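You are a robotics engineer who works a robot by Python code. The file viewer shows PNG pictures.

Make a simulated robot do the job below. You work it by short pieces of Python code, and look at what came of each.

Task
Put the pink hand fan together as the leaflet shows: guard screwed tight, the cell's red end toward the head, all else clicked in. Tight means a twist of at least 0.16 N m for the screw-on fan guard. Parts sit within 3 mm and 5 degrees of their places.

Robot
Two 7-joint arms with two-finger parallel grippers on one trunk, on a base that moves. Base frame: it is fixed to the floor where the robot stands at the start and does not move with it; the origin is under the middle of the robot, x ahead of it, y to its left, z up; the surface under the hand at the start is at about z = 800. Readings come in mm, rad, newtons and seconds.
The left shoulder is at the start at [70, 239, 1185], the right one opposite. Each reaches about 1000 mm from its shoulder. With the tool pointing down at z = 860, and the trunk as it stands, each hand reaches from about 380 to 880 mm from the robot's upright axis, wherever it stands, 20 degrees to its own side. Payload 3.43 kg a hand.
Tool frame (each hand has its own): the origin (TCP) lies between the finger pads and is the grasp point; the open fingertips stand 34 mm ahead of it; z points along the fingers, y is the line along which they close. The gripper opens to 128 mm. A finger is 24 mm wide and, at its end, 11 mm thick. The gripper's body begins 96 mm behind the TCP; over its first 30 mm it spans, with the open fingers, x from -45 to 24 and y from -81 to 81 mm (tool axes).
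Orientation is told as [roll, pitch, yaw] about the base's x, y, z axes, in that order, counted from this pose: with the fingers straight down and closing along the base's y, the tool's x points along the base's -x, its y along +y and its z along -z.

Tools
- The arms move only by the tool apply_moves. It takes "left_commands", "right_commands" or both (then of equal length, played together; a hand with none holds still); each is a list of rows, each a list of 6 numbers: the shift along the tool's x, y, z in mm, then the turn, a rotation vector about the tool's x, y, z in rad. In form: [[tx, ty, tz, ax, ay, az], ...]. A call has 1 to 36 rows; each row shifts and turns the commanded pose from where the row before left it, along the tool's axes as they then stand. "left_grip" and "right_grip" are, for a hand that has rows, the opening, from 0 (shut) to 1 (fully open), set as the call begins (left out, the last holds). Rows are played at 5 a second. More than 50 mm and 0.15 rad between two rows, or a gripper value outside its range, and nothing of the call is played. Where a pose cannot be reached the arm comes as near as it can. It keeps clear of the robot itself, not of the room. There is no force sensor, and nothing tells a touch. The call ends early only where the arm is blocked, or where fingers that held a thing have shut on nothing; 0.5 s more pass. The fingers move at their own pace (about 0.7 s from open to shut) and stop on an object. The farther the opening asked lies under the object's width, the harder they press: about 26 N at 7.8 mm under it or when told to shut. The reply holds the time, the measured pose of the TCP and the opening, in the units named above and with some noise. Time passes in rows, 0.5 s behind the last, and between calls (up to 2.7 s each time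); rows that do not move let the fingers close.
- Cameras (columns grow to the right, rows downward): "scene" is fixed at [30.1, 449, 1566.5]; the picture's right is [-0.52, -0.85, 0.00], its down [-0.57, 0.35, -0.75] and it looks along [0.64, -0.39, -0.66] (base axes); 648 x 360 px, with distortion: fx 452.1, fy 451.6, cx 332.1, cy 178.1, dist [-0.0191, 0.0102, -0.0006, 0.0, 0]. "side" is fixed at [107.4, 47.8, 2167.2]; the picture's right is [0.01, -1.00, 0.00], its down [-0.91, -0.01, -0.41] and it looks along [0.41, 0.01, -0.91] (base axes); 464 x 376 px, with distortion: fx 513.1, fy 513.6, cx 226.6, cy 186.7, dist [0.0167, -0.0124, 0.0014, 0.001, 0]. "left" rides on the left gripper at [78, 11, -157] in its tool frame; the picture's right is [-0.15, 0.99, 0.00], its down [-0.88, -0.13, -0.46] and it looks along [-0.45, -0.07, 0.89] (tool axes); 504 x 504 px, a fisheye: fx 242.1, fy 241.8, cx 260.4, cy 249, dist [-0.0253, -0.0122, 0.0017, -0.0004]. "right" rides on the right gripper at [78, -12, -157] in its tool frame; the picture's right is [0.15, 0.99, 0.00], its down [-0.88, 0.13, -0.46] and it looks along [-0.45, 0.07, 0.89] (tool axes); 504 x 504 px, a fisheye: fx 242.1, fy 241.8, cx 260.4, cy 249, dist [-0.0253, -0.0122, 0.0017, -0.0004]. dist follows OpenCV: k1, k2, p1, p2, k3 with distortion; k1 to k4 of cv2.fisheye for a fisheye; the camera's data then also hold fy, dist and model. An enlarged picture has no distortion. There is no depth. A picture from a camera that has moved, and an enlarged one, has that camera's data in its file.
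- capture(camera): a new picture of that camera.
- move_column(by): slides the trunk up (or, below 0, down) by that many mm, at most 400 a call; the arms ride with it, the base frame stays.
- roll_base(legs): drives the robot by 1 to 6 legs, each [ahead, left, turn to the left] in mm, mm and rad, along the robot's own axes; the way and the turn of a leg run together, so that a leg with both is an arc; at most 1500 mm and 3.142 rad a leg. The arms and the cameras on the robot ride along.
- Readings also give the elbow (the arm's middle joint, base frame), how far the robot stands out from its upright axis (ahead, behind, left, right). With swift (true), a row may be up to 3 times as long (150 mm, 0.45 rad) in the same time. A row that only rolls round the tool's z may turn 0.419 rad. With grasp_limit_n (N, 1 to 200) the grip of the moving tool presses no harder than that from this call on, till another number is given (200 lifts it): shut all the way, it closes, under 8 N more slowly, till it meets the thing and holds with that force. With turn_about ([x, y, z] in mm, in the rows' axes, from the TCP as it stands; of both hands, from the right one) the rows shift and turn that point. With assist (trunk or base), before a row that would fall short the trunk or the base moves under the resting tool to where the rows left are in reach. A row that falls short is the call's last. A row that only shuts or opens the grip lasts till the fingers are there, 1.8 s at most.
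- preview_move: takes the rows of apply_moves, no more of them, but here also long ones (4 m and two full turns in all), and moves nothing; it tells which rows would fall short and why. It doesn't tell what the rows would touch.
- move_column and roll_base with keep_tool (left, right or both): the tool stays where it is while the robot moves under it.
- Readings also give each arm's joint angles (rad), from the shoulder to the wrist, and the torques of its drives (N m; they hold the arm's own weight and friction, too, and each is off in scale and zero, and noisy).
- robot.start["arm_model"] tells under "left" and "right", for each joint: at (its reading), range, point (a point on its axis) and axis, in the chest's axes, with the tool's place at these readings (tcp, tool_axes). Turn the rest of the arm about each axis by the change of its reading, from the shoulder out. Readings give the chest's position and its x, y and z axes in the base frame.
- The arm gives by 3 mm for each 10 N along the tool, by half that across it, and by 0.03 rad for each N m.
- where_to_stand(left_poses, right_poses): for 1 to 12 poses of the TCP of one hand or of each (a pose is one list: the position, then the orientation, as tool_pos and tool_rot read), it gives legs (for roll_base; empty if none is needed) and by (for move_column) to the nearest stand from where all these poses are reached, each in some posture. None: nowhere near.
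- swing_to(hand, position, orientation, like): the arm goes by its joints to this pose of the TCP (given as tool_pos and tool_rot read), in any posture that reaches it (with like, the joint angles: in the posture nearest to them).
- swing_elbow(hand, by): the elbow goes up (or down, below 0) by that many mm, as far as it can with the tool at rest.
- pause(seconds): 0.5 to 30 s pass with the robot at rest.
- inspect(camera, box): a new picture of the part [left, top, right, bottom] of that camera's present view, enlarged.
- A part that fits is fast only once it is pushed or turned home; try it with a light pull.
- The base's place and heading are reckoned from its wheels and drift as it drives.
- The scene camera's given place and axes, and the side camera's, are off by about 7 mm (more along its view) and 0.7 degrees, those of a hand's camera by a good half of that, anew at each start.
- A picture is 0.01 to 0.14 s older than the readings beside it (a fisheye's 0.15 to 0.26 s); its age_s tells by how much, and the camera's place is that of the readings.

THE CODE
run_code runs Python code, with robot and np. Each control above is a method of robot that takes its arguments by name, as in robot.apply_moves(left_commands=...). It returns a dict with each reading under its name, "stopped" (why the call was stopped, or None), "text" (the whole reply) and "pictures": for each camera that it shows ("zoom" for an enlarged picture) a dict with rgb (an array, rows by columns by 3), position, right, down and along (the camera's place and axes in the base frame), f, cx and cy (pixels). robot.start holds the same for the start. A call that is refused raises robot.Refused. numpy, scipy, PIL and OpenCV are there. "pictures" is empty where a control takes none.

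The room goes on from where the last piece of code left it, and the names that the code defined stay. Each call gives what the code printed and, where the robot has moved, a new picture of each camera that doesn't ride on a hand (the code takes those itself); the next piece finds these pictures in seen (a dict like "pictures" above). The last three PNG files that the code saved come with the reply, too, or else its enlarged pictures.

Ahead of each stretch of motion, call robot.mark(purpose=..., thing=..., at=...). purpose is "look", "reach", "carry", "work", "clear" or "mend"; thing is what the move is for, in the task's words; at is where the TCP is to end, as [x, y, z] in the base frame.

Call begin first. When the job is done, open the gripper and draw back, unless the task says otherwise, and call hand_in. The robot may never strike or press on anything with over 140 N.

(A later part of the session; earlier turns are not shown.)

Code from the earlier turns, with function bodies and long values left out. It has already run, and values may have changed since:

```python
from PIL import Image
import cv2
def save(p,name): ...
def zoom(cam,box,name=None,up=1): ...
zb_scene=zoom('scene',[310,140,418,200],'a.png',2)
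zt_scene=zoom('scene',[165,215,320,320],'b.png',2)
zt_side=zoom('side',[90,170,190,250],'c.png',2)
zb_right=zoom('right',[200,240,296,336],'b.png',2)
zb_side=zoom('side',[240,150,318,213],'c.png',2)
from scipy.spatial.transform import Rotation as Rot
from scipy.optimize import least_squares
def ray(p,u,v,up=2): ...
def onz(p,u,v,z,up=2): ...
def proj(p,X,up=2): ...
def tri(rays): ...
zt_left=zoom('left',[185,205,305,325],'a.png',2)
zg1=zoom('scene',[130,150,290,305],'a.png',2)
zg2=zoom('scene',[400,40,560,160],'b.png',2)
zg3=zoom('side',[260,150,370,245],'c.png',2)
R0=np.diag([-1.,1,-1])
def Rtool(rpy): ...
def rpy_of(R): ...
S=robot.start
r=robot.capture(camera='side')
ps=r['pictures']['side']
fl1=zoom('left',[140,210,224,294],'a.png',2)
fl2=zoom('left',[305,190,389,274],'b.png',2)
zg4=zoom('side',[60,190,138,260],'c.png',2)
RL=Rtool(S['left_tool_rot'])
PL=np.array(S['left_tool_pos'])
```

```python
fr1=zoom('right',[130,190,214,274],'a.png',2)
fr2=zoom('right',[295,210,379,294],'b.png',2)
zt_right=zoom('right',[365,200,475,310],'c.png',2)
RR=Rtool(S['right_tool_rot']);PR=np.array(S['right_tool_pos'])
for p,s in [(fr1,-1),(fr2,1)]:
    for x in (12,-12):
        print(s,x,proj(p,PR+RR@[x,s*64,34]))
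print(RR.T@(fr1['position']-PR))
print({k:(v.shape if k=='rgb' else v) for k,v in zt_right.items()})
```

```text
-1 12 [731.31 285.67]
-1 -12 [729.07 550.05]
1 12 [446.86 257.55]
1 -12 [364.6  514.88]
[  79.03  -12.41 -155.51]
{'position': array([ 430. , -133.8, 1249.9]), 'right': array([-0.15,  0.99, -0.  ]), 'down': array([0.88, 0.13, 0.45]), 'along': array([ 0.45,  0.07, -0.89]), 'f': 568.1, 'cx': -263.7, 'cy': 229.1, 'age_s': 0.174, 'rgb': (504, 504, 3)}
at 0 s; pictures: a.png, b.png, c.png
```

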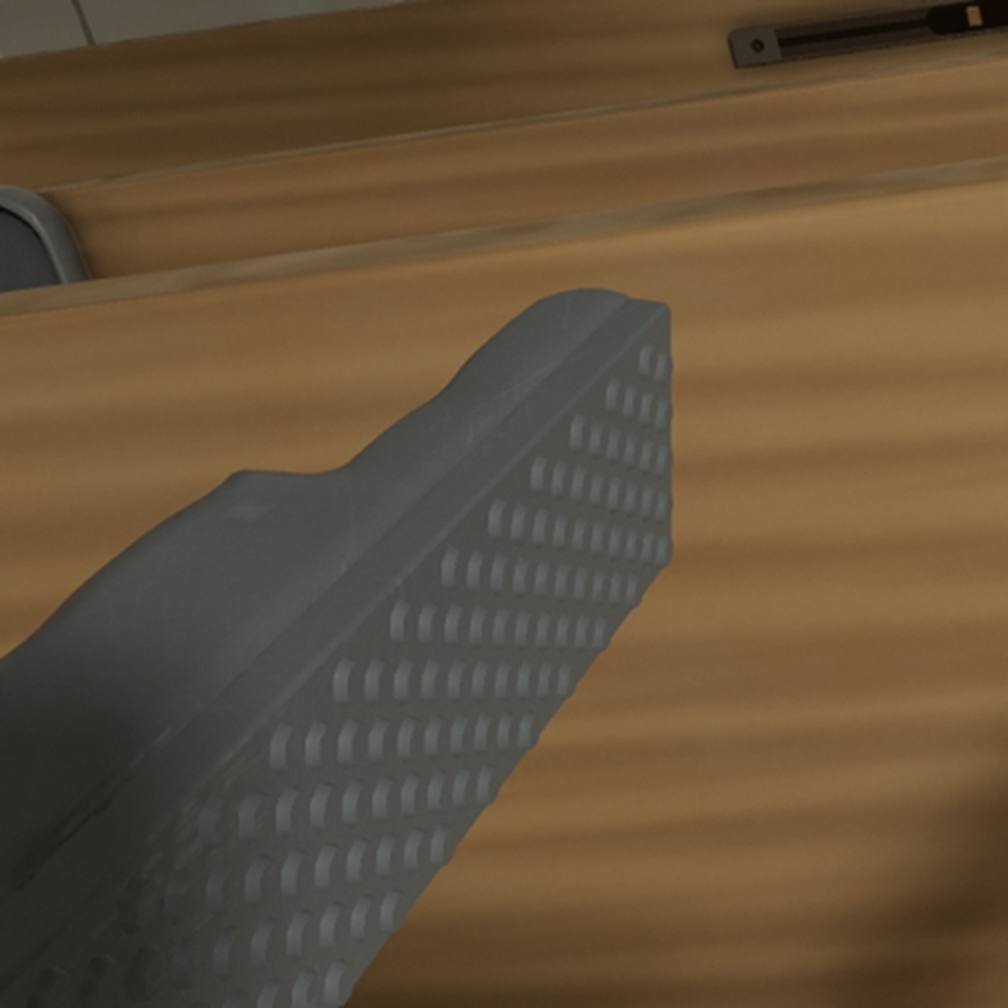

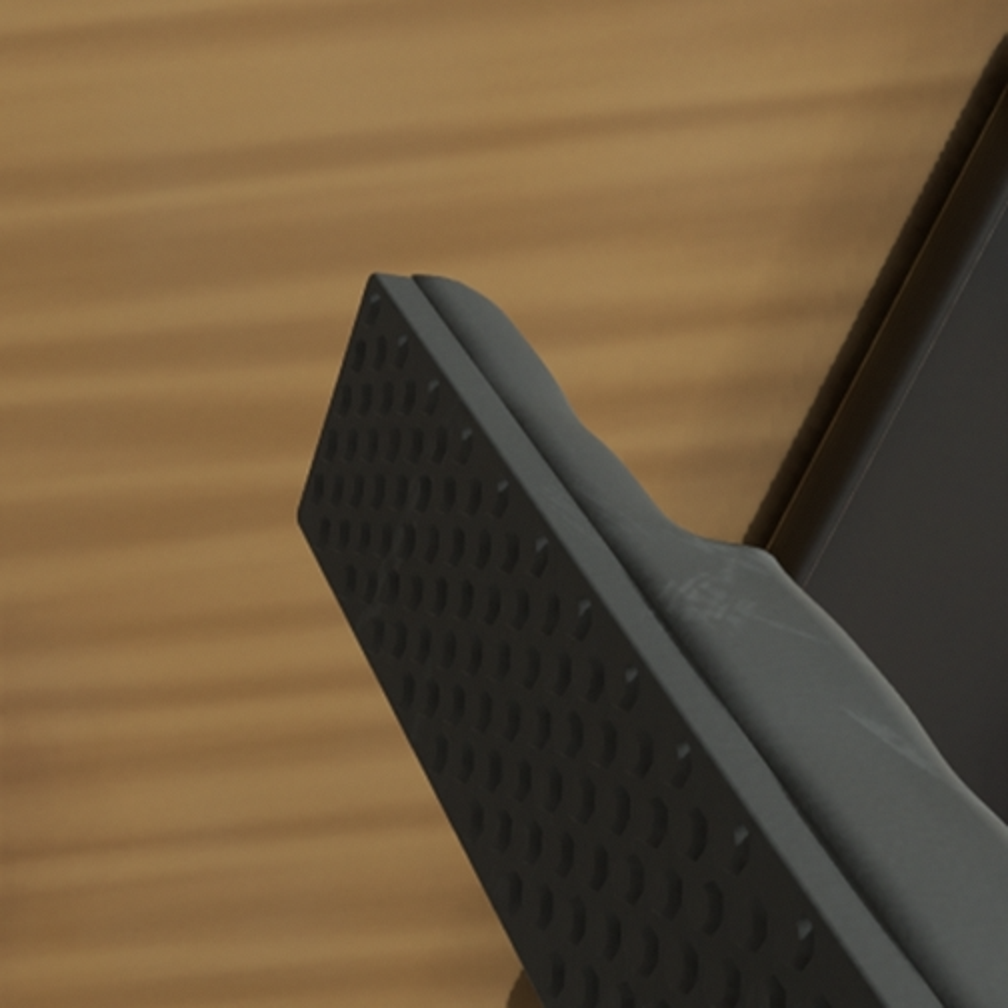

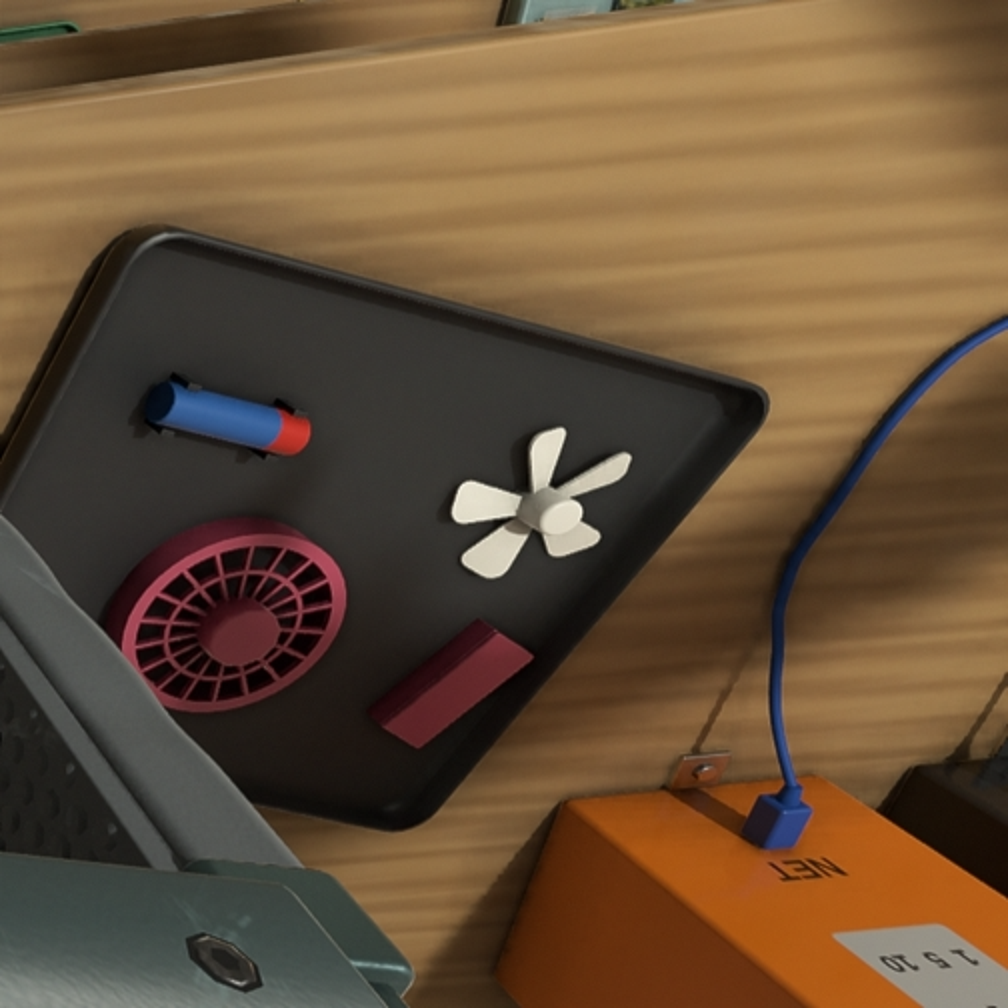

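```python
FULL={}
def full(cam):
    FULL[cam]=robot.capture(camera=cam)['pictures'][cam]; return FULL[cam]
for c in ('scene','side','left','right'): full(c)
SZ={'scene':(648,360),'side':(464,376),'left':(504,504),'right':(504,504)}
def projfull(p,X):
    X=np.asarray(X,float)-p['position']; x,y,z=X@p['right'],X@p['down'],X@p['along']
    d=p['dist']
    if p.get('model')=='fisheye':
        r=np.hypot(x,y); th=np.arctan2(r,z); td=th*(1+d[0]*th**2+d[1]*th**4+d[2]*th**6+d[3]*th**8)
        a,b=x/r*td,y/r*td
    else:
        a,b=x/z,y/z; r2=a*a+b*b; k=1+d[0]*r2+d[1]*r2*r2; a,b=a*k,b*k
    return np.array([a*p['f']+p['cx'],b*p['fy']+p['cy']])
def zat(cam,u,v,k=6):
    W,H=SZ[cam]; w,h=W/k,H/k
    l=int(round(np.clip(u-w/2,0,W-w)));t=int(round(np.clip(v-h/2,0,H-h)))
    return zoom(cam,[l,t,min(W,l+round(w)),min(H,t+round(h))])
def rayfull(p,u,v):
    K=np.array([[p['f'],0,p['cx']],[0,p['fy'],p['cy']],[0,0,1]]);pt=np.array([[[u,v]]],float)
    a=(cv2.fisheye.undistortPoints(pt,K,np.array(p['dist'])) if p.get('model')=='fisheye' else cv2.undistortPoints(pt,K,np.array(p['dist'])))[0,0]
    d=p['along']+a[0]*p['right']+a[1]*p['down'];return p['position'],d/np.linalg.norm(d)
def montage(items,name,cols=4,n=100,up=3):
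    rows=(len(items)+cols-1)//cols; T=n*up
    M=np.zeros((rows*T,cols*T,3),np.uint8); out=[]
    for i,(cam,u,v) in enumerate(items):
        p=zat(cam,u,v); o,d=rayfull(FULL[cam],u,v); c=proj(p,o+500*d,up=1)
        H,W=p['rgb'].shape[:2]
        l=int(np.clip(c[0]-n/2,0,W-n));t=int(np.clip(c[1]-n/2,0,H-n))
        X,Y=(i%cols)*T,(i//cols)*T
        M[Y:Y+T,X:X+T]=cv2.resize(np.asarray(p['rgb']).astype(np.uint8)[t:t+n,l:l+n],(T,T),interpolation=cv2.INTER_CUBIC)
        q=dict(p);q['cx']=p['cx']-l+X/up;q['cy']=p['cy']-t+Y/up;q['up']=up;q['cam']=cam;out.append(q)
    Image.fromarray(M).save(name); return out
m1=montage([('left',119,337),('left',170,338),('left',342,324),('left',405,309),('right',109,307),('right',170,322),('right',341,339),('right',393,339)],'a.png',n=150,up=2)
m2=montage([('left',197,43),('right',354,48),('left',114,74),('right',261,27),('left',110,305),('left',96,320),('scene',353,176),('right',270,288)],'b.png',n=150,up=2)
m3=montage([('scene',535,79),('scene',529,84),('right',28,267),('right',35,267),('scene',401,323),('side',294,275),('right',232,178),('scene',272,271)],'c.png',n=150,up=2)
```

```text
at 0 s; pictures: a.png, b.png, c.png
```

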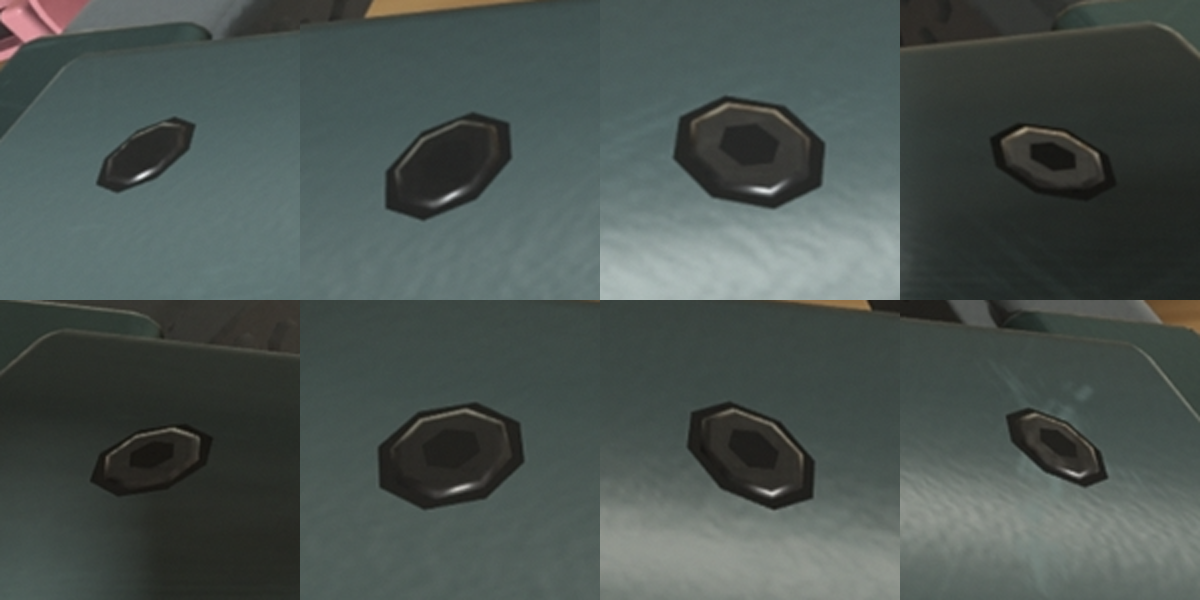

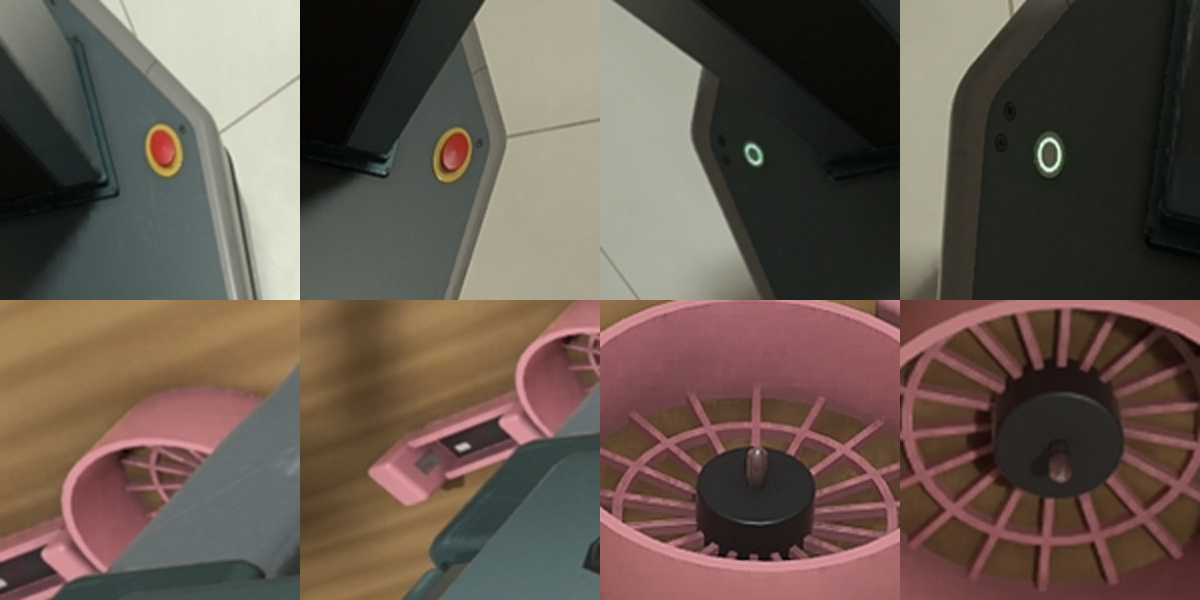

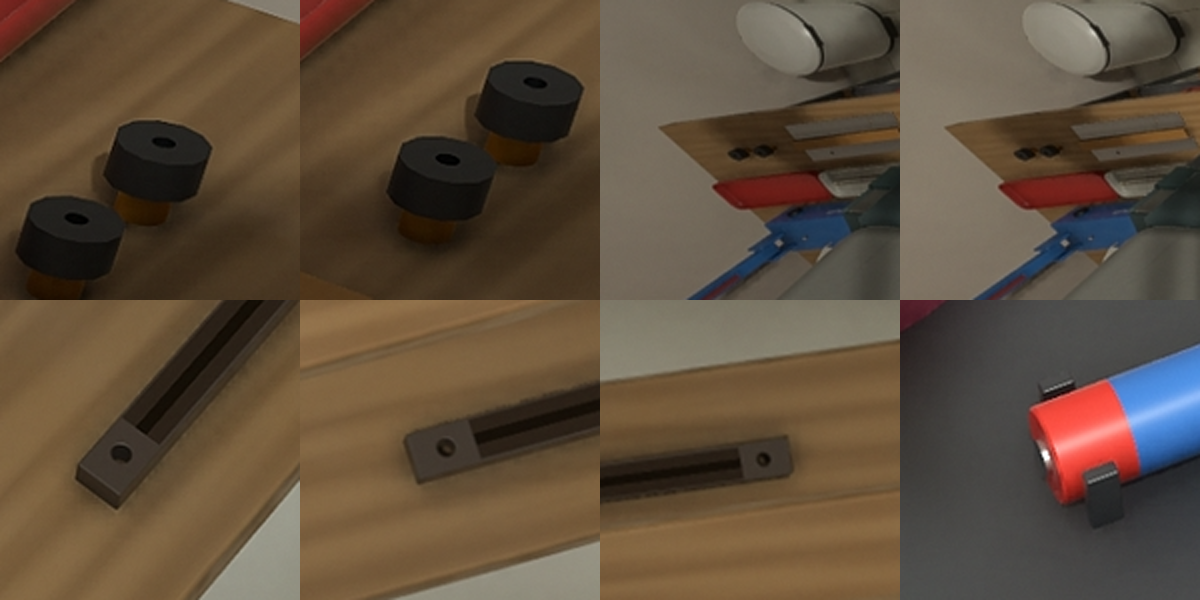

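```python
def CR(p):
    M=np.stack([p['right'],p['down'],p['along']],1);U,_,V=np.linalg.svd(M);return U@V
EP=[]  # epochs
def epoch(rd,base=0):
    e={'rd':rd,'base':base}
    for h in ('left','right'):
        p=full(h); e[h]=(np.array(p['position'],float),CR(p))
    EP.append(e); return len(EP)-1
FIX={c:(np.array(FULL[c]['position'],float),CR(FULL[c])) for c in ('scene','side')}
e0=epoch(S)
OBS=[]
def ob(e,cam,p,u,v,pid,sig=1.5,up=None):
    up=up or p.get('up',2)
    a=((u+0.5)/up-0.5-p['cx'])/p['f']; b=((v+0.5)/up-0.5-p['cy'])/p['f']
    OBS.append((e,cam,a,b,pid,sig/(up*p['f'])))
def mount(h):
    ts=[];Rs=[]
    for e in EP:
        R=Rtool(e['rd'][h+'_tool_rot']);P=np.array(e['rd'][h+'_tool_pos'])
        ts.append(R.T@(e[h][0]-P));Rs.append(R.T@e[h][1])
    return np.mean(ts,0),Rot.from_matrix(Rs).mean().as_matrix()
for h in ('left','right'): print(mount(h)[0],np.round(mount(h)[1].T,4).tolist())
F=lambda h,sx,sy:('F',h,sx,sy)
SC=lambda h,i:('S',h,i)   # i=-2,-1,1,2
ob(0,'left',fl1,602,259,F('left',1,-1),2);ob(0,'left',fl1,681,508,F('left',-1,-1),3);ob(0,'left',fl2,315,295,F('left',1,1),2);ob(0,'left',fl2,316,551,F('left',-1,1),3)
ob(0,'right',fr1,669,305,F('right',1,-1),2);ob(0,'right',fr1,668,563,F('right',-1,-1),3);ob(0,'right',fr2,372,273,F('right',1,1),2);ob(0,'right',fr2,296,521,F('right',-1,1),2)
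ob(0,'scene',zg2,596,513,F('right',-1,-1),2);ob(0,'scene',zg2,647,548,F('right',1,-1),2)
ob(0,'scene',zt_scene,755,278,F('left',1,-1),2.5);ob(0,'scene',zt_scene,178,541,F('left',1,1),2.5)
ob(0,'side',zg3,136,656,F('right',1,1),2.5);ob(0,'side',zg4,570,657,F('left',1,-1),2.5)
for uv,i in zip([(483,288),(545,266),(691,214),(749,194)],(2,1,-1,-2)): ob(0,'scene',zg2,*uv,SC('right',i))
for uv,i in zip([(416,365),(508,328),(718,246),(800,215)],(2,1,-1,-2)): ob(0,'scene',zg1,*uv,SC('left',i))
for uv,i in zip([(229,519),(325,520),(653,524)],(2,1,-2)): ob(0,'side',zg3,*uv,SC('right',i))
for uv,i in zip([(216,492),(345,493)],(-1,-2)): ob(0,'side',zg4,*uv,SC('left',i))
for q,uv,i in zip(m1,[(146,154.5),(448.5,166),(749.5,152),(1053,161.5),(152,459.5),(451,455.5),(751,455.5),(1057,447)],(-2,-1,1,2)*2): ob(0,q['cam'],q,*uv,SC(q['cam'],i),2)
ob(0,'left',m2[0],164,150,'estop');ob(0,'right',m2[1],452,155,'estop');ob(0,'left',m2[2],754,154,'led');ob(0,'right',m2[3],1049,155,'led')
ob(0,'left',m2[5],462,447,'minus');ob(0,'scene',zb_scene,856,222,'minus');ob(0,'right',zb_right,212,522,'minus')
ob(0,'scene',m2[6],756,483,'motor');ob(0,'right',m2[7],1059,444,'motor');ob(0,'side',zb_side,290,371,'motor')
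ob(0,'scene',zb_scene,523,410,'rim',2);ob(0,'right',zb_right,744,510,'rim',4);ob(0,'side',zb_side,295,345,'rim',2)
ob(0,'right',zb_right,415,497,'plus',2);ob(0,'side',zb_side,582,304,'plus',2)
ob(0,'scene',m3[4],121,453,'hole');ob(0,'side',m3[5],446,447,'hole');ob(0,'right',m3[6],763.5,459.5,'hole')
ob(0,'scene',zg2,778,366,'hole2');ob(0,'right',m3[3],1118,152,'hole2',2)
ob(0,'scene',zt_scene,418,513,'rotor',2);ob(0,'left',zt_left,721,378,'rotor',2);ob(0,'right',zt_right,561,516,'rotor',2);ob(0,'side',zg4,563,353,'rotor',3)
ob(0,'side',zt_side,566,259,'knob',2);ob(0,'left',zt_left,323,701,'knob',2);ob(0,'right',zt_right,244,638,'knob',2)
for n,a,b,c,d in [('c1',(220,403),(76,275),(892,599),(534,657)),('c2',(312,391),(151,306),(798,575),(497,632)),('c3',(324,226),(254,132),(727,769),(381,727)),('c4',(238,235),(179,99),(819,790),(418,749))]:
    ob(0,'scene',zt_scene,*a,n,2);ob(0,'side',zt_side,*b,n,2);ob(0,'left',zt_left,*c,n,2);ob(0,'right',zt_right,*d,n,2)
CAMS=['scene','side','left','right']
SOL={}
def rv(v): return Rot.from_rotvec(v).as_matrix()
def build():
    blocks={}
    for c in CAMS:
        s=(1 if c in FIX else 0.6)
        blocks['cam',c]=(np.zeros(6),np.array([5,5,9,.008,.008,.008])*s)
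    blocks['fing']=(np.array([11.7,0.5,34.]),np.array([.4,.5,.4]))
    blocks['screw']=(np.array([24.,30,55,-88]),np.array([2,10,10,15.]))
    for h in ('left','right'):
        n=np.sqrt(len(EP))
        blocks['mnt',h]=(np.zeros(6),np.array([.4,.4,.4,.002,.002,.002])/n)
    for i in sorted({o[0] for o in OBS}):
        for h in ('left','right'): blocks['ep',i,h]=(np.zeros(6),EPSIG)
        if EP[i]['base']: blocks['base',EP[i]['base']]=(np.zeros(3),np.array([8,8,.015]))
    for pid in {o[4] for o in OBS if isinstance(o[4],str)}:
        blocks['pt',pid]=(PRI.get(pid,(np.array([650.,100,780]),))[0],PRI.get(pid,(0,np.ones(3)*1e4))[1])
    for pid in {o[4] for o in OBS if o[4][0]=='T' and not isinstance(o[4],str)}:
        blocks['tp',pid]=(np.array([0,0,25.]),np.ones(3)*100)
    return blocks
PRI={};EPSIG=np.array([.3,.3,.3,.001,.001,.001])
def baseT(V,b):
    if ('base',b) not in V: return np.zeros(3),np.eye(3)
    d=V['base',b];return np.array([d[0],d[1],0]),rv([0,0,d[2]])
def nomcam(V,e,h):
    P,R=EP[e][h]; d=V.get(('ep',e,h),np.zeros(6)); t,Rb=baseT(V,EP[e]['base'])
    return Rb@(P+d[:3])+t,Rb@rv(d[3:])@R
def campose(V,e,c):
    P,R=FIX[c] if c in FIX else nomcam(V,e,c); d=V['cam',c]
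    return P+R@d[:3],R@rv(d[3:])
def toolpose(V,e,h):
    P,R=nomcam(V,e,h);t,Rm=MNT[h];Rt=R@Rm.T;Pt=P-Rt@t;d=V['mnt',h]
    return Pt+Rt@d[:3],Rt@rv(d[3:])
def point(V,e,pid,tp):
    if isinstance(pid,str): return V['pt',pid]
    if (e,pid[1]) not in tp: tp[e,pid[1]]=toolpose(V,e,pid[1])
    P,R=tp[e,pid[1]]
    if pid[0]=='F':
        f=V['fing'];return P+R@[pid[2]*f[0],pid[3]*(EP[e]['rd'][pid[1]+'_grip_width']/2+f[1]),f[2]]
    if pid[0]=='T': return P+R@V['tp',pid]
    s=V['screw'];return P+R@[s[0],np.sign(pid[2])*s[abs(pid[2])],s[3]]
def solve(show=2.5):
    global SOL,MNT,SD
    MNT={h:mount(h) for h in ('left','right')}
    B=build();keys=list(B);idx={};n=0
    for k in keys: idx[k]=slice(n,n+len(B[k][0]));n+=len(B[k][0])
    mu=np.concatenate([B[k][0] for k in keys]);sg=np.concatenate([B[k][1] for k in keys])
    x0=mu.copy()
    V0={k:SOL.get(k,B[k][0]) for k in keys}
    for k in keys:
        if k in SOL: x0[idx[k]]=SOL[k]
        elif k[0]=='pt':
            rs=[]
            for o in OBS:
                if o[4]==k[1]:
                    P,R=campose(V0,o[0],o[1]);d=R@[o[2],o[3],1];rs.append((P,d/np.linalg.norm(d)))
            if len(rs)>1:x0[idx[k]]=tri(rs)[0]
    def f(x):
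        V={k:x[idx[k]] for k in keys};cp={};tp={};res=[]
        for e,c,a,b,pid,s in OBS:
            if (e,c) not in cp: cp[e,c]=campose(V,e,c)
            P,R=cp[e,c];X=(point(V,e,pid,tp)-P)@R
            res+= [(X[0]/X[2]-a)/s,(X[1]/X[2]-b)/s]
        return np.concatenate([res,(x-mu)/sg])
    r=least_squares(f,x0,x_scale=np.minimum(sg,5),loss='soft_l1',f_scale=2.5,max_nfev=40)
    SOL={k:r.x[idx[k]] for k in keys}
    C=np.linalg.inv(r.jac.T@r.jac);SD={k:np.sqrt(np.diag(C)[idx[k]]) for k in keys}
    res=r.fun[:2*len(OBS)].reshape(-1,2);print('rms',np.sqrt((res**2).mean()))
    for o,q in zip(OBS,res):
        if np.abs(q).max()>show: print('  big',o[0],o[1],o[4],q)
def report(kinds=('cam','pt','base','tp')):
    for k in sorted(SOL,key=str):
        if isinstance(k,str) or k[0] in kinds:
            v=SOL[k].copy();s=SD[k].copy()
            if len(v)==6: v[3:]*=1e3;s[3:]*=1e3
            if k[0]=='base': v[2]*=1e3;s[2]*=1e3
            print(k,v,s)
solve();report()
```

```text
[  78.82   12.28 -157.87] [[-0.147, 0.9891, -0.0011], [-0.8798, -0.1312, -0.4568], [-0.452, -0.0662, 0.8895]]
[  79.03  -12.41 -155.51] [[0.1485, 0.9889, 0.0004], [-0.8803, 0.1324, -0.4555], [-0.4505, 0.0673, 0.8902]]
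rms 0.3783934748748717
('cam', 'left') [-1.59 -2.05 -0.33 -3.1   0.53 -5.46] [0.46 0.63 0.78 2.4  1.41 1.47]
('cam', 'right') [ 4.36 -0.57 -3.37  2.34  5.76  0.56] [0.47 0.63 0.78 2.39 1.46 1.38]
('cam', 'scene') [ -4.04  -3.83 -13.35  10.74  10.96   1.35] [1.25 1.63 1.35 2.1  1.53 1.44]
('cam', 'side') [-0.38 -1.85  3.01  4.66  2.74  0.57] [1.55 2.72 1.88 2.35 1.33 1.23]
('pt', 'c1') [675.53 418.25 816.27] [1.14 0.81 1.47]
('pt', 'c2') [665.42 393.98 815.69] [1.13 0.79 1.45]
('pt', 'c3') [725.53 368.42 816.12] [1.22 0.79 1.51]
('pt', 'c4') [735.92 392.92 816.71] [1.23 0.82 1.53]
('pt', 'estop') [-80.93 200.74 261.97] [3.76 1.94 6.21]
('pt', 'hole') [ 646.49 -222.7   112.16] [2.58 1.71 3.95]
('pt', 'hole2') [ 811.3  -687.31  808.24] [23.46 33.95 23.27]
('pt', 'knob') [678.64 266.41 827.81] [1.06 0.72 1.39]
('pt', 'led') [ -80.31 -201.1   262.78] [3.3  1.93 5.13]
('pt', 'minus') [ 777.09 -175.48  804.96] [1.29 0.95 1.49]
('pt', 'motor') [739.94 -57.22 812.6 ] [1.07 0.73 1.32]
('pt', 'plus') [ 761.57 -129.58  807.35] [1.97 0.87 2.92]
('pt', 'rim') [739.88 -57.2  827.66] [1.18 0.81 1.51]
('pt', 'rotor') [601.86 381.6  820.97] [1.01 0.74 1.35]
fing [11.79  0.71 34.04] [0.08 0.19 0.4 ]
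screw [  23.5    29.17   53.21 -104.44] [0.44 0.09 0.16 0.64]
at 0 s; pictures: none, as the robot has not moved
```

```python
def cor(p,cam,e=None):
    e=len(EP)-1 if e is None else e
    P,R=campose(SOL,e,cam);q=dict(p);q['position']=P;q['right'],q['down'],q['along']=R.T;return q
def circ(c,r,n=72):
    t=np.linspace(0,2*np.pi,n);return np.array(c)+r*np.stack([np.cos(t),np.sin(t),0*t],1)
def overlay(p,curves,name,up=2,dots=True):
    im=cv2.resize(np.asarray(p['rgb']).astype(np.uint8),None,fx=up,fy=up,interpolation=cv2.INTER_CUBIC)
    cols=[(0,255,0),(255,255,0),(0,255,255),(255,0,0),(80,80,255),(255,255,255)]
    for i,C in enumerate(curves):
        uv=proj(p,np.atleast_2d(C),up)
        for q in uv: cv2.circle(im,(int(q[0]*16),int(q[1]*16)),16,cols[i%6],-1,cv2.LINE_AA,4)
    Image.fromarray(im).save(name)
def zonline(p,u,v,xy,up=2):
    o,d=ray(p,u,v,up);t=((np.array(xy[:2])-o[:2])@d[:2])/(d[:2]@d[:2]);X=o+t*d;return X[2],np.linalg.norm(X[:2]-xy[:2])
bs=cor(zb_scene,'scene');br=cor(zb_right,'right',0);bd=cor(zb_side,'side');ts=cor(zt_scene,'scene');td=cor(zt_side,'side');tl=cor(zt_left,'left',0);tr=cor(zt_right,'right',0)
D=lambda p,a,b,z:round(float(np.linalg.norm(onz(p,*a,z)-onz(p,*b,z))),1)
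print('rim od',D(bs,(309,410),(738,410),827.7),D(bd,(105,345),(485,345),827.7),D(br,(536,505),(952,512),827.7),'id',D(bs,(323,410),(724,410),827.7))
print('motor',D(bs,(461,463),(579,463),812.6),'shaft',D(bs,(511,445),(531,445),817))
print('shaft top z',zonline(bs,521,427,[739.9,-57.2]))
print('hub',D(tl,(686,378),(756,378),821),D(ts,(387,513),(450,513),821),'knob',D(tl,(263,701),(384,701),827.8),'guard',D(tl,(139,668),(515,680),818))
print('cell',D(td,(588,568),(806,591),808),D(td,(700,549),(694,610),808))
for n,a,b in [('eb1',(861,112),(163,613)),('eb2',(897,91),(105,617)),('eb3',(983,135),(80,523)),('eb4',(947,160),(140,520)),('hb1',(641,273),(510,578)),('hb2',(672,252),(460,583)),('hb3',(760,299),(440,493)),('hb4',(729,322),(492,489)),('w1',(946,204),(152,487)),('w2',(853,157),(173,581)),('w3',(760,380),(443,428)),('w4',(940,246),(160,456))]:
    print(n,*tri([ray(bs,*a),ray(br,*b)]))
H=np.array([739.9,-57.2])
overlay(bs,[circ([*H,827.7],43.5),circ([*H,797],43.5),circ([*H,812.6],12)],'a.png')
G=[678.6,266.4];RO=[601.9,381.6]
cv=[circ([*G,827.8],15),circ([*G,818],47),circ([*G,803],47),circ([*RO,821],8,24),circ([*RO,802],8,24),circ([*RO,808],37)]
overlay(ts,cv,'b.png');overlay(tl,cv,'c.png')
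```

```text
rim od 91.8 91.9 92.0 id 85.8
motor 25.5 shaft 4.3
shaft top z (np.float64(822.9093127880633), np.float64(0.23730594112157696))
hub 17.1 18.3 knob 31.9 guard 100.5
cell 66.3 19.4
eb1 [ 787.48 -182.49  826.78] [0.1, 0.1]
eb2 [ 791.41 -195.67  825.34] [0.17, 0.17]
eb3 [ 766.94 -202.4   825.11] [0.66, 0.66]
eb4 [ 763.35 -189.16  825.84] [0.47, 0.47]
hb1 [ 765.85 -105.99  826.9 ] [0.08, 0.08]
hb2 [ 769.57 -116.94  825.83] [0.22, 0.22]
hb3 [ 745.95 -124.14  825.56] [0.01, 0.01]
hb4 [ 742.28 -112.98  826.55] [0.13, 0.13]
w1 [ 761.78 -188.57  814.89] [0.03, 0.03]
w2 [ 789.03 -182.49  813.02] [0.18, 0.18]
w3 [ 744.81 -125.2   802.58] [0.01, 0.01]
w4 [ 762.7 -189.   801.8] [0.02, 0.02]
at 0 s; pictures: a.png, b.png, c.png
```

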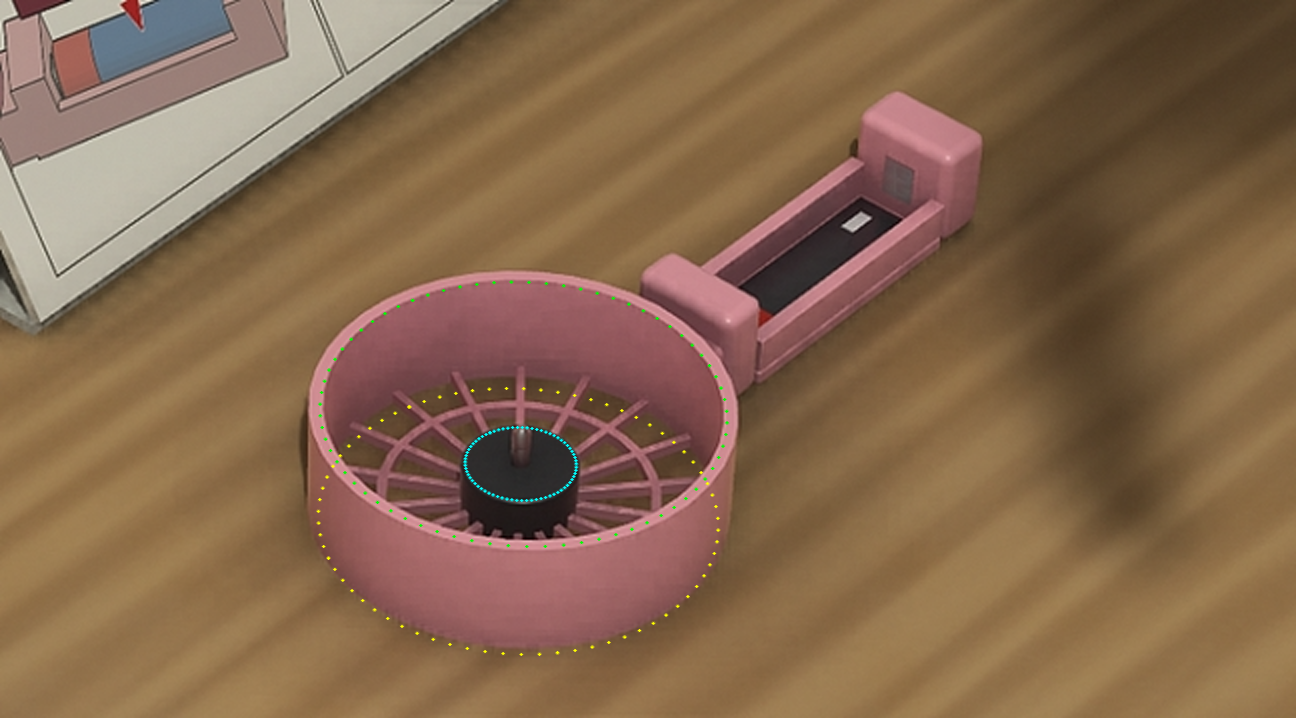

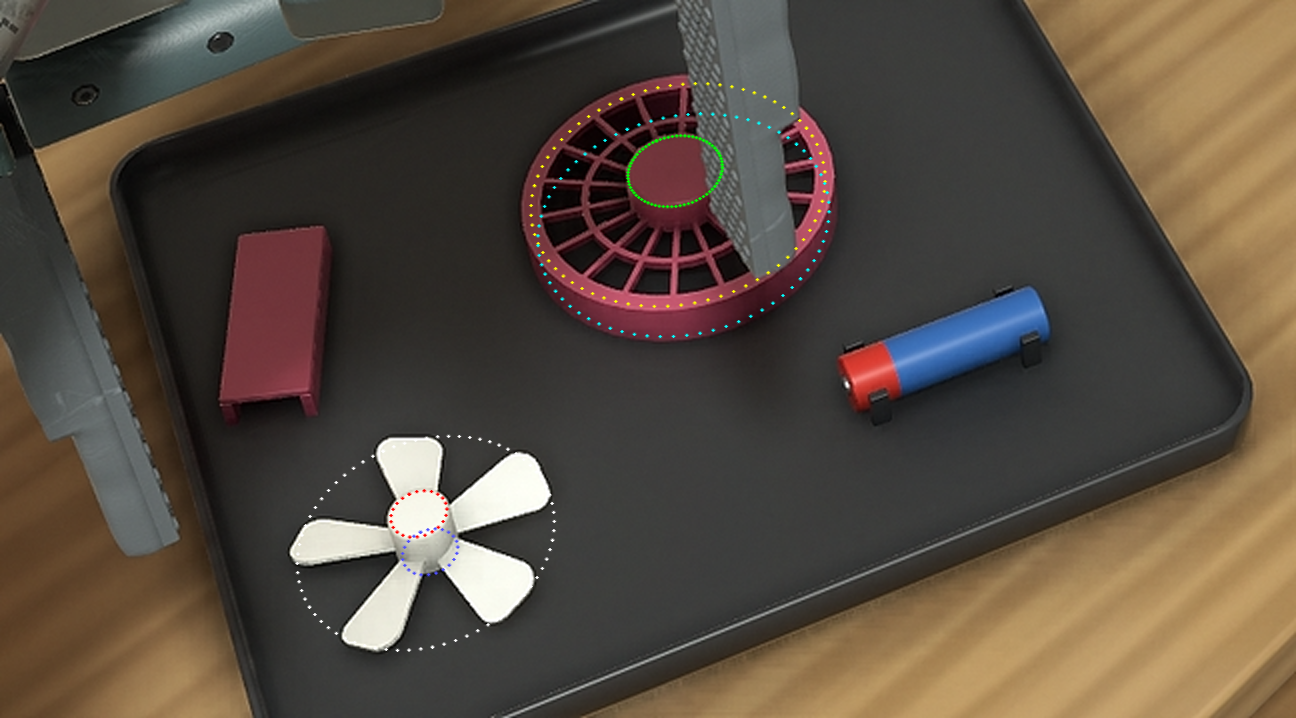

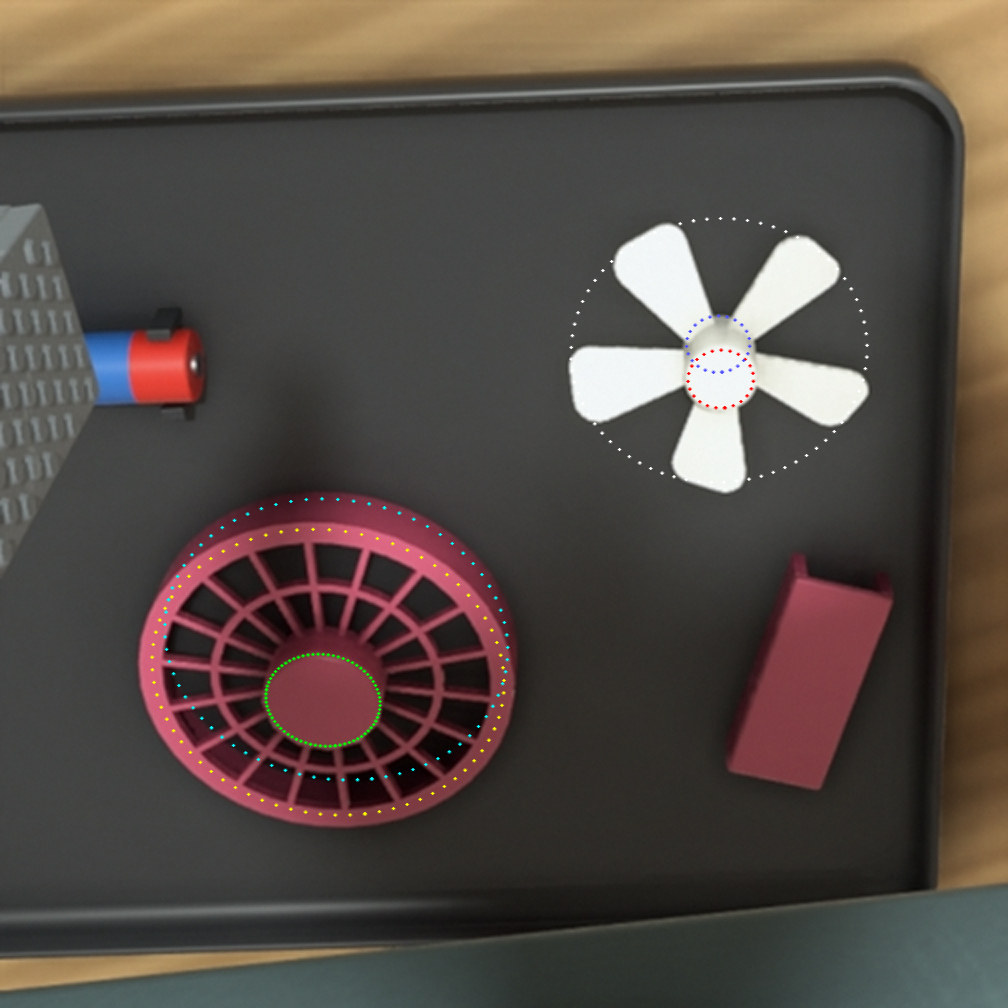

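```python
AM=S['arm_model']
def fk(h,q):
    m=AM[h];R=np.eye(3);t=np.zeros(3);pts=[];axs=[]
    for i in range(7):
        a=np.array(m['axis'][i]);a/=np.linalg.norm(a);p=np.array(m['point'][i]);pts.append(R@p+t);axs.append(R@a)
        Ri=rv(a*(q[i]-m['at'][i]));t=R@(p-Ri@p)+t;R=R@Ri
    return R@m['tcp']+t,R@np.array(m['tool_axes']).T,np.array(pts),np.array(axs)
def ik(h,P,R,q0,base=(0,0,0),cz=1184):
    Rb=rv([0,0,base[2]]);c=np.array([base[0]+3,base[1]+1.3,cz]);P=Rb.T@(np.array(P)-c);R=Rb.T@R
    lo,hi=np.array(AM[h]['range']).T
    def f(q):
        p,r,pts,_=fk(h,q);return np.r_[p-P,200*Rot.from_matrix(r@R.T).as_rotvec(),1.0*(q-q0)[:6]]
    s=least_squares(f,np.clip(q0,lo+1e-3,hi-1e-3),bounds=(lo,hi));return s.x,np.linalg.norm(s.fun[:6]),Rb@fk(h,s.x)[2][3]+c
def Rdown(yaw): return Rtool([0,0,yaw])
ang=np.arctan2(-135.2,37.4);U=np.array([np.cos(ang),np.sin(ang),0]);print(np.degrees(ang))
def Rhold(tilt,near=True):
    z=-U*np.sin(tilt)+np.array([0,0,-np.cos(tilt)]);x=-U*np.cos(tilt)+np.array([0,0,np.sin(tilt)])
    if not near:x=-x
    return np.stack([x,np.cross(z,x),z],1)
print(rpy_of(Rhold(.7)),rpy_of(Rhold(.7,False)))
c1,c2,c3,c4=[SOL['pt',k] for k in('c1','c2','c3','c4')];d=(c3+c4-c1-c2);print('cover',(c1+c2+c3+c4)/4,np.degrees(np.arctan2(d[1],d[0])))
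a,b=onz(td,588,568,813),onz(td,806,591,813);print('cell',a,b,(a+b)/2,np.degrees(np.arctan2(*(b-a)[1::-1])))
Lp=[([602,382,848],0),([740,-57,900],-.5),([679,266,853],0),([595,226,842],-1.67),([766,-153,900],ang),([700,393,840],-.4)]
print(robot.where_to_stand(left_poses=[[*p,0,0,y] for p,y in Lp],right_poses=[[783,-214,835,*rpy_of(Rhold(.7))]])['text'])
for base in [(0,0,0),(90,-80,0),(100,-140,0),(120,-100,0)]:
    print(base);q=np.array(AM['left']['at'])
    for p,y in Lp:
        q,e,el=ik('left',p,Rdown(y),q,base);print('  L',q,round(e,1),el)
    for near in (True,False):
        q,e,el=ik('right',[783,-214,835],Rhold(.7,near),np.array(AM['right']['at']),base);print('  R',near,q,round(e,1),el)
```

```text
-74.5371070913127
[-0.   0.7 -1.3] [ 0.   -0.7   1.84]
cover [700.6  393.39 816.2 ] -22.895750122847687
cell [583.97 254.83 813.  ] [577.54 189.1  813.  ] [580.75 221.96 813.  ] -95.588544509902
legs: [[150.0, -150.0, 0.0]]
by: -100.0
(0, 0, 0)
  L [ 1.08  0.94 -1.13  1.69 -1.84  1.64 -2.47] 0.0 [ 320.01  567.93 1068.4 ]
  L [ 1.38 -0.1  -1.25  0.76 -1.94  1.66 -2.83] 0.0 [ 486.39  165.92 1117.07]
  L [ 1.19  0.64 -1.2   1.45 -1.88  1.67 -2.4 ] 0.0 [ 410.55  470.09 1064.38]
  L [ 1.98  0.46 -2.57  2.03 -1.95  0.73 -3.  ] 64.1 [ 439.    412.42 1317.24]
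  L [ 1.65 -0.15 -1.95  1.02 -1.57  1.12 -3.  ] 84.9 [ 487.09  145.27 1208.22]
  L [ 1.5   0.78 -1.77  1.29 -1.57  1.32 -3.  ] 6.7 [ 393.6   519.26 1157.67]
  R True [ 1.32  0.23 -1.26  0.17 -1.21  1.6  -1.95] 9.9 [ 482.78 -306.32 1091.97]
  R False [ 1.32  0.21 -2.57  0.03 -2.86 -1.6  -2.09] 39.9 [ 471.79 -309.45 1053.61]
(90, -80, 0)
  L [ 0.98  1.22 -1.11  1.89 -1.78  1.54 -2.52] 0.0 [ 310.66  552.7  1101.69]
  L [ 1.31  0.24 -1.29  1.43 -1.85  1.75 -2.51] 0.0 [ 570.49  231.27 1085.93]
  L [ 1.14  0.93 -1.22  1.77 -1.81  1.62 -2.35] 0.0 [ 420.34  483.55 1079.39]
  L [ 1.98  0.7  -2.57  2.27 -2.07  0.92 -3.  ] 60.5 [ 478.99  423.06 1296.77]
  L [ 1.65  0.05 -1.85  1.35 -1.57  1.28 -3.  ] 42.6 [ 587.38  150.97 1210.41]
  L [ 1.6   1.04 -1.93  1.56 -1.57  1.24 -3.  ] 6.6 [ 401.27  514.12 1182.78]
  R True [ 1.2   0.53 -1.31  1.1  -1.19  1.33 -1.41] 0.0 [ 521.52 -507.95 1052.9 ]
  R False [ 1.67  0.4  -2.57  1.13 -2.86 -0.92 -2.22] 46.8 [ 560.99 -469.18 1197.78]
(100, -140, 0)
  L [ 0.97  1.32 -1.13  1.82 -1.74  1.48 -2.67] 0.0 [ 289.83  506.71 1120.57]
  L [ 1.31  0.38 -1.3   1.55 -1.81  1.73 -2.52] 0.0 [ 566.77  229.62 1089.29]
  L [ 1.15  1.04 -1.25  1.75 -1.78  1.57 -2.46] 0.0 [ 397.03  452.48 1096.16]
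  L [ 1.97  0.84 -2.57  2.3  -2.16  1.03 -3.  ] 79.7 [ 455.34  406.16 1276.41]
  L [ 1.68  0.18 -1.88  1.49 -1.57  1.27 -3.  ] 39.5 [ 594.35  144.09 1221.46]
  L [ 1.75  1.09 -2.15  1.57 -1.57  1.15 -3.  ] 24.2 [ 390.04  467.04 1207.84]
  R True [ 1.19  0.47 -1.31  1.16 -1.24  1.27 -1.3 ] 0.0 [ 540.79 -543.45 1046.12]
  R False [ 1.71  0.32 -2.57  1.22 -2.86 -0.81 -2.16] 37.1 [ 580.97 -496.1  1213.97]
(120, -100, 0)
  L [ 0.96  1.32 -1.13  1.95 -1.76  1.48 -2.53] 0.0 [ 308.84  546.78 1119.17]
  L [ 1.31  0.32 -1.31  1.58 -1.82  1.74 -2.43] 0.0 [ 593.58  243.7  1086.21]
  L [ 1.15  1.01 -1.26  1.86 -1.79  1.58 -2.33] 0.0 [ 423.27  487.18 1091.66]
  L [ 1.98  0.78 -2.57  2.33 -2.1   0.99 -3.  ] 60.5 [ 491.29  426.77 1287.31]
  L [ 1.64  0.11 -1.81  1.45 -1.57  1.32 -3.  ] 30.3 [ 617.37  156.01 1206.59]
  L [ 1.67  1.11 -2.02  1.64 -1.57  1.21 -3.  ] 7.0 [ 404.53  510.91 1193.71]
  R True [ 1.18  0.57 -1.32  1.27 -1.22  1.27 -1.3 ] 0.0 [ 541.01 -543.52 1047.69]
  R False [ 1.72  0.42 -2.57  1.31 -2.86 -0.78 -2.24] 44.6 [ 586.96 -496.84 1216.87]
at 0 s; pictures: scene, side
```

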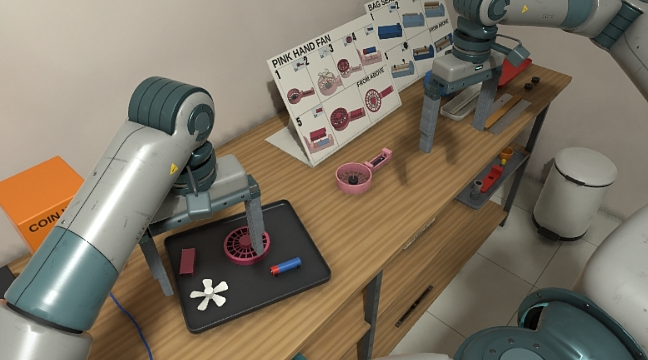

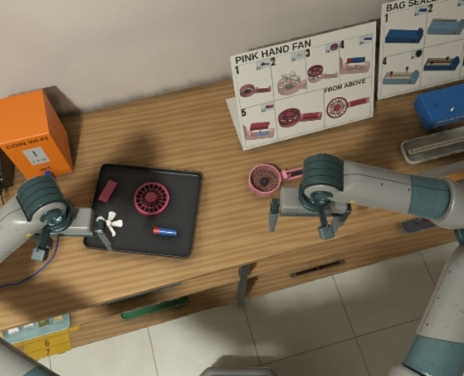

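```python
base=(120,-120,0)
Ph=np.array([*H,0])+U*170+[0,0,832]
print(ik('right',Ph,Rhold(np.radians(60)),np.array(AM['right']['at']),base))
q=np.array(AM['left']['at'])
for p,y in [([602,382,848],0),([740,-57,900],0.27),([679,266,853],2),([679,266,853],3.5),([740,-57,900],4.8),([581,222,842],1.47),([766,-153,900],1.84),([700,393,840],2.74)]:
    q[6]=y-2.2;q,e,el=ik('left',p,Rdown(y),q,base);print('  L',q,round(e,1),el)
robot.mark(purpose='reach',thing='pink hand fan and its parts',at=[586,263,1075])
rd=robot.roll_base(legs=[[120,-120,0]]);print(rd['text'])
e1=epoch(rd,1)
for h in ('left','right'):
    R=Rtool(rd[h+'_tool_rot']);print(R.T@(EP[-1][h][0]-rd[h+'_tool_pos']))
```

```text
(array([ 1.05,  0.52, -1.19,  1.06, -0.95,  1.33, -1.57]), np.float64(0.007235682542876375), array([ 531.35, -545.68, 1004.46]))
  L [ 0.97  1.34 -1.14  1.91 -1.75  1.47 -2.59] 0.0 [ 300.71  529.96 1124.81]
  L [ 1.31  0.36 -1.32  1.61 -1.81  1.74 -1.67] 0.0 [ 589.    241.75 1088.23]
  L [ 1.15  1.05 -1.27  1.84 -1.78  1.57 -0.38] 0.0 [ 413.32  475.12 1097.23]
  L [ 1.15  1.05 -1.27  1.84 -1.78  1.57  1.12] 0.0 [ 413.25  475.16 1097.24]
  L [ 1.33  0.37 -1.35  1.61 -1.78  1.71  2.86] 0.0 [ 590.36  243.75 1096.8 ]
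  L [ 1.15  1.14 -1.38  2.18 -1.82  1.51 -0.64] 0.0 [ 382.62  494.53 1105.15]
  L [ 1.38  0.14 -1.41  1.35 -1.78  1.66 -0.11] 0.0 [ 611.11  146.73 1111.86]
  L [ 1.22  1.15 -1.37  1.57 -1.71  1.45  0.01] 0.0 [ 381.72  498.08 1121.36]
t: 2.2
left_tool_pos: [584.5, 264.2, 1074.9]
left_tool_rot: [-0.001, 0.001, 0.002]
left_grip_width: 127.8
left_joint angles: [1.368, 1.145, -0.916, 2.129, -1.384, 2.009, -2.142]
left_joint torques: [16.65, 2.77, 7.34, -1.22, 0.12, 0.0, 0.29]
left_elbow: [389.3, 502.9, 1166.5]
right_tool_pos: [628.1, -240.4, 1093.8]
right_tool_rot: [-0.002, 0.002, 0.002]
right_grip_width: 128.0
right_joint angles: [1.738, 0.576, -1.363, 2.011, -1.314, 1.778, -1.667]
right_joint torques: [27.22, -2.92, 11.87, 1.04, 0.25, -0.54, -0.09]
right_elbow: [562.8, -564.1, 1255.6]
trunk travel left (down, up): [-665.0, 275.0]
robot x, y, heading: [123.3, -121.2, 0.004]
stands out: [552.0, 299.0, 704.0, 518.0]
chest position: [124.6, -117.9, 1184.7]
chest axes: [[1.0, 0.0032, -0.0033], [-0.0032, 1.0, -0.0012], [0.0033, 0.0012, 1.0]]
[  78.84   11.8  -159.13]
[  76.54  -11.56 -156.62]
at 2 s; pictures: scene, side
```

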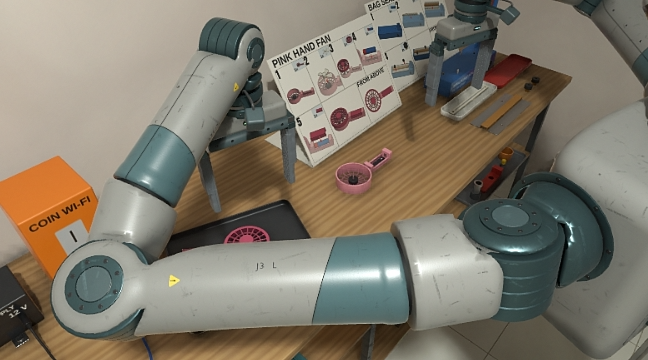

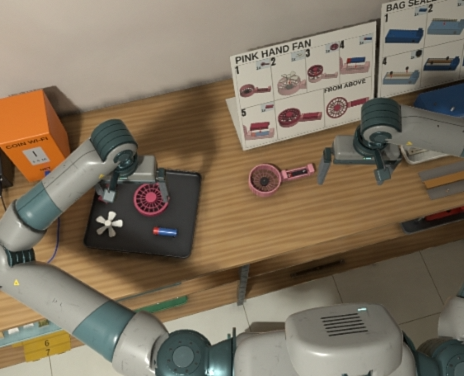

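```python
def pt(n): return SOL['pt',n]
def look(items,name,cols=4,n=150,up=2):
    e=len(EP)-1;L=[]
    for cam,pid in items:
        X=point(SOL,e,pid,{}) if not isinstance(pid,np.ndarray) else pid
        L.append((cam,*projfull(cor(FULL[cam],cam),X)))
    m=montage(L,name,cols,n,up)
    for q,(cam,pid) in zip(m,items):
        q['pid']=pid;q['e']=e
        X=point(SOL,e,pid,{}) if not isinstance(pid,np.ndarray) else pid
        print(cam,pid,proj(cor(q,cam),X,up).round(1))
    return m
def zw(cam,X,name=None,k=6,up=2):
    p=zat(cam,*projfull(cor(FULL[cam],cam),X),k);p['cam']=cam;p['e']=len(EP)-1
    if name: Image.fromarray(cv2.resize(np.asarray(p['rgb']).astype(np.uint8),None,fx=up,fy=up,interpolation=cv2.INTER_CUBIC)).save(name)
    return p
def obq(q,u,v,pid=None,sig=1.5): ob(q['e'],q['cam'],q,u,v,q['pid'] if pid is None else pid,sig)
ma=look([('left','rotor'),('left','knob'),('left','c1'),('left','motor'),('right','motor'),('right','minus'),('right','rotor'),('right','hole')],'a.png')
mb=look([('scene',SC('left',-2)),('scene',SC('left',2)),('scene',F('left',1,-1)),('scene',SC('right',2)),('scene',SC('right',-2)),('side',SC('right',2)),('side',SC('left',-2)),('side','rotor')],'b.png')
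sb=zw('side',np.array([755,-105,815.]),'c.png')
```

```text
left rotor [151.9 152.4]
left knob [450.9 150.9]
left c1 [751.5 150.6]
left motor [1051.1  151.3]
right motor [150.6 452. ]
right minus [451.7 451.9]
right rotor [751.6 452. ]
right hole [1051.2  452.3]
scene ('S', 'left', -2) [152.1 150. ]
scene ('S', 'left', 2) [451.4 151.1]
scene ('F', 'left', 1, -1) [751.6 151.4]
scene ('S', 'right', 2) [1052.5  150. ]
scene ('S', 'right', -2) [152.7 450.4]
side ('S', 'right', 2) [452.4 450.4]
side ('S', 'left', -2) [750.8 451.6]
side rotor [1052.   450.6]
at 2 s; pictures: a.png, b.png, c.png
```

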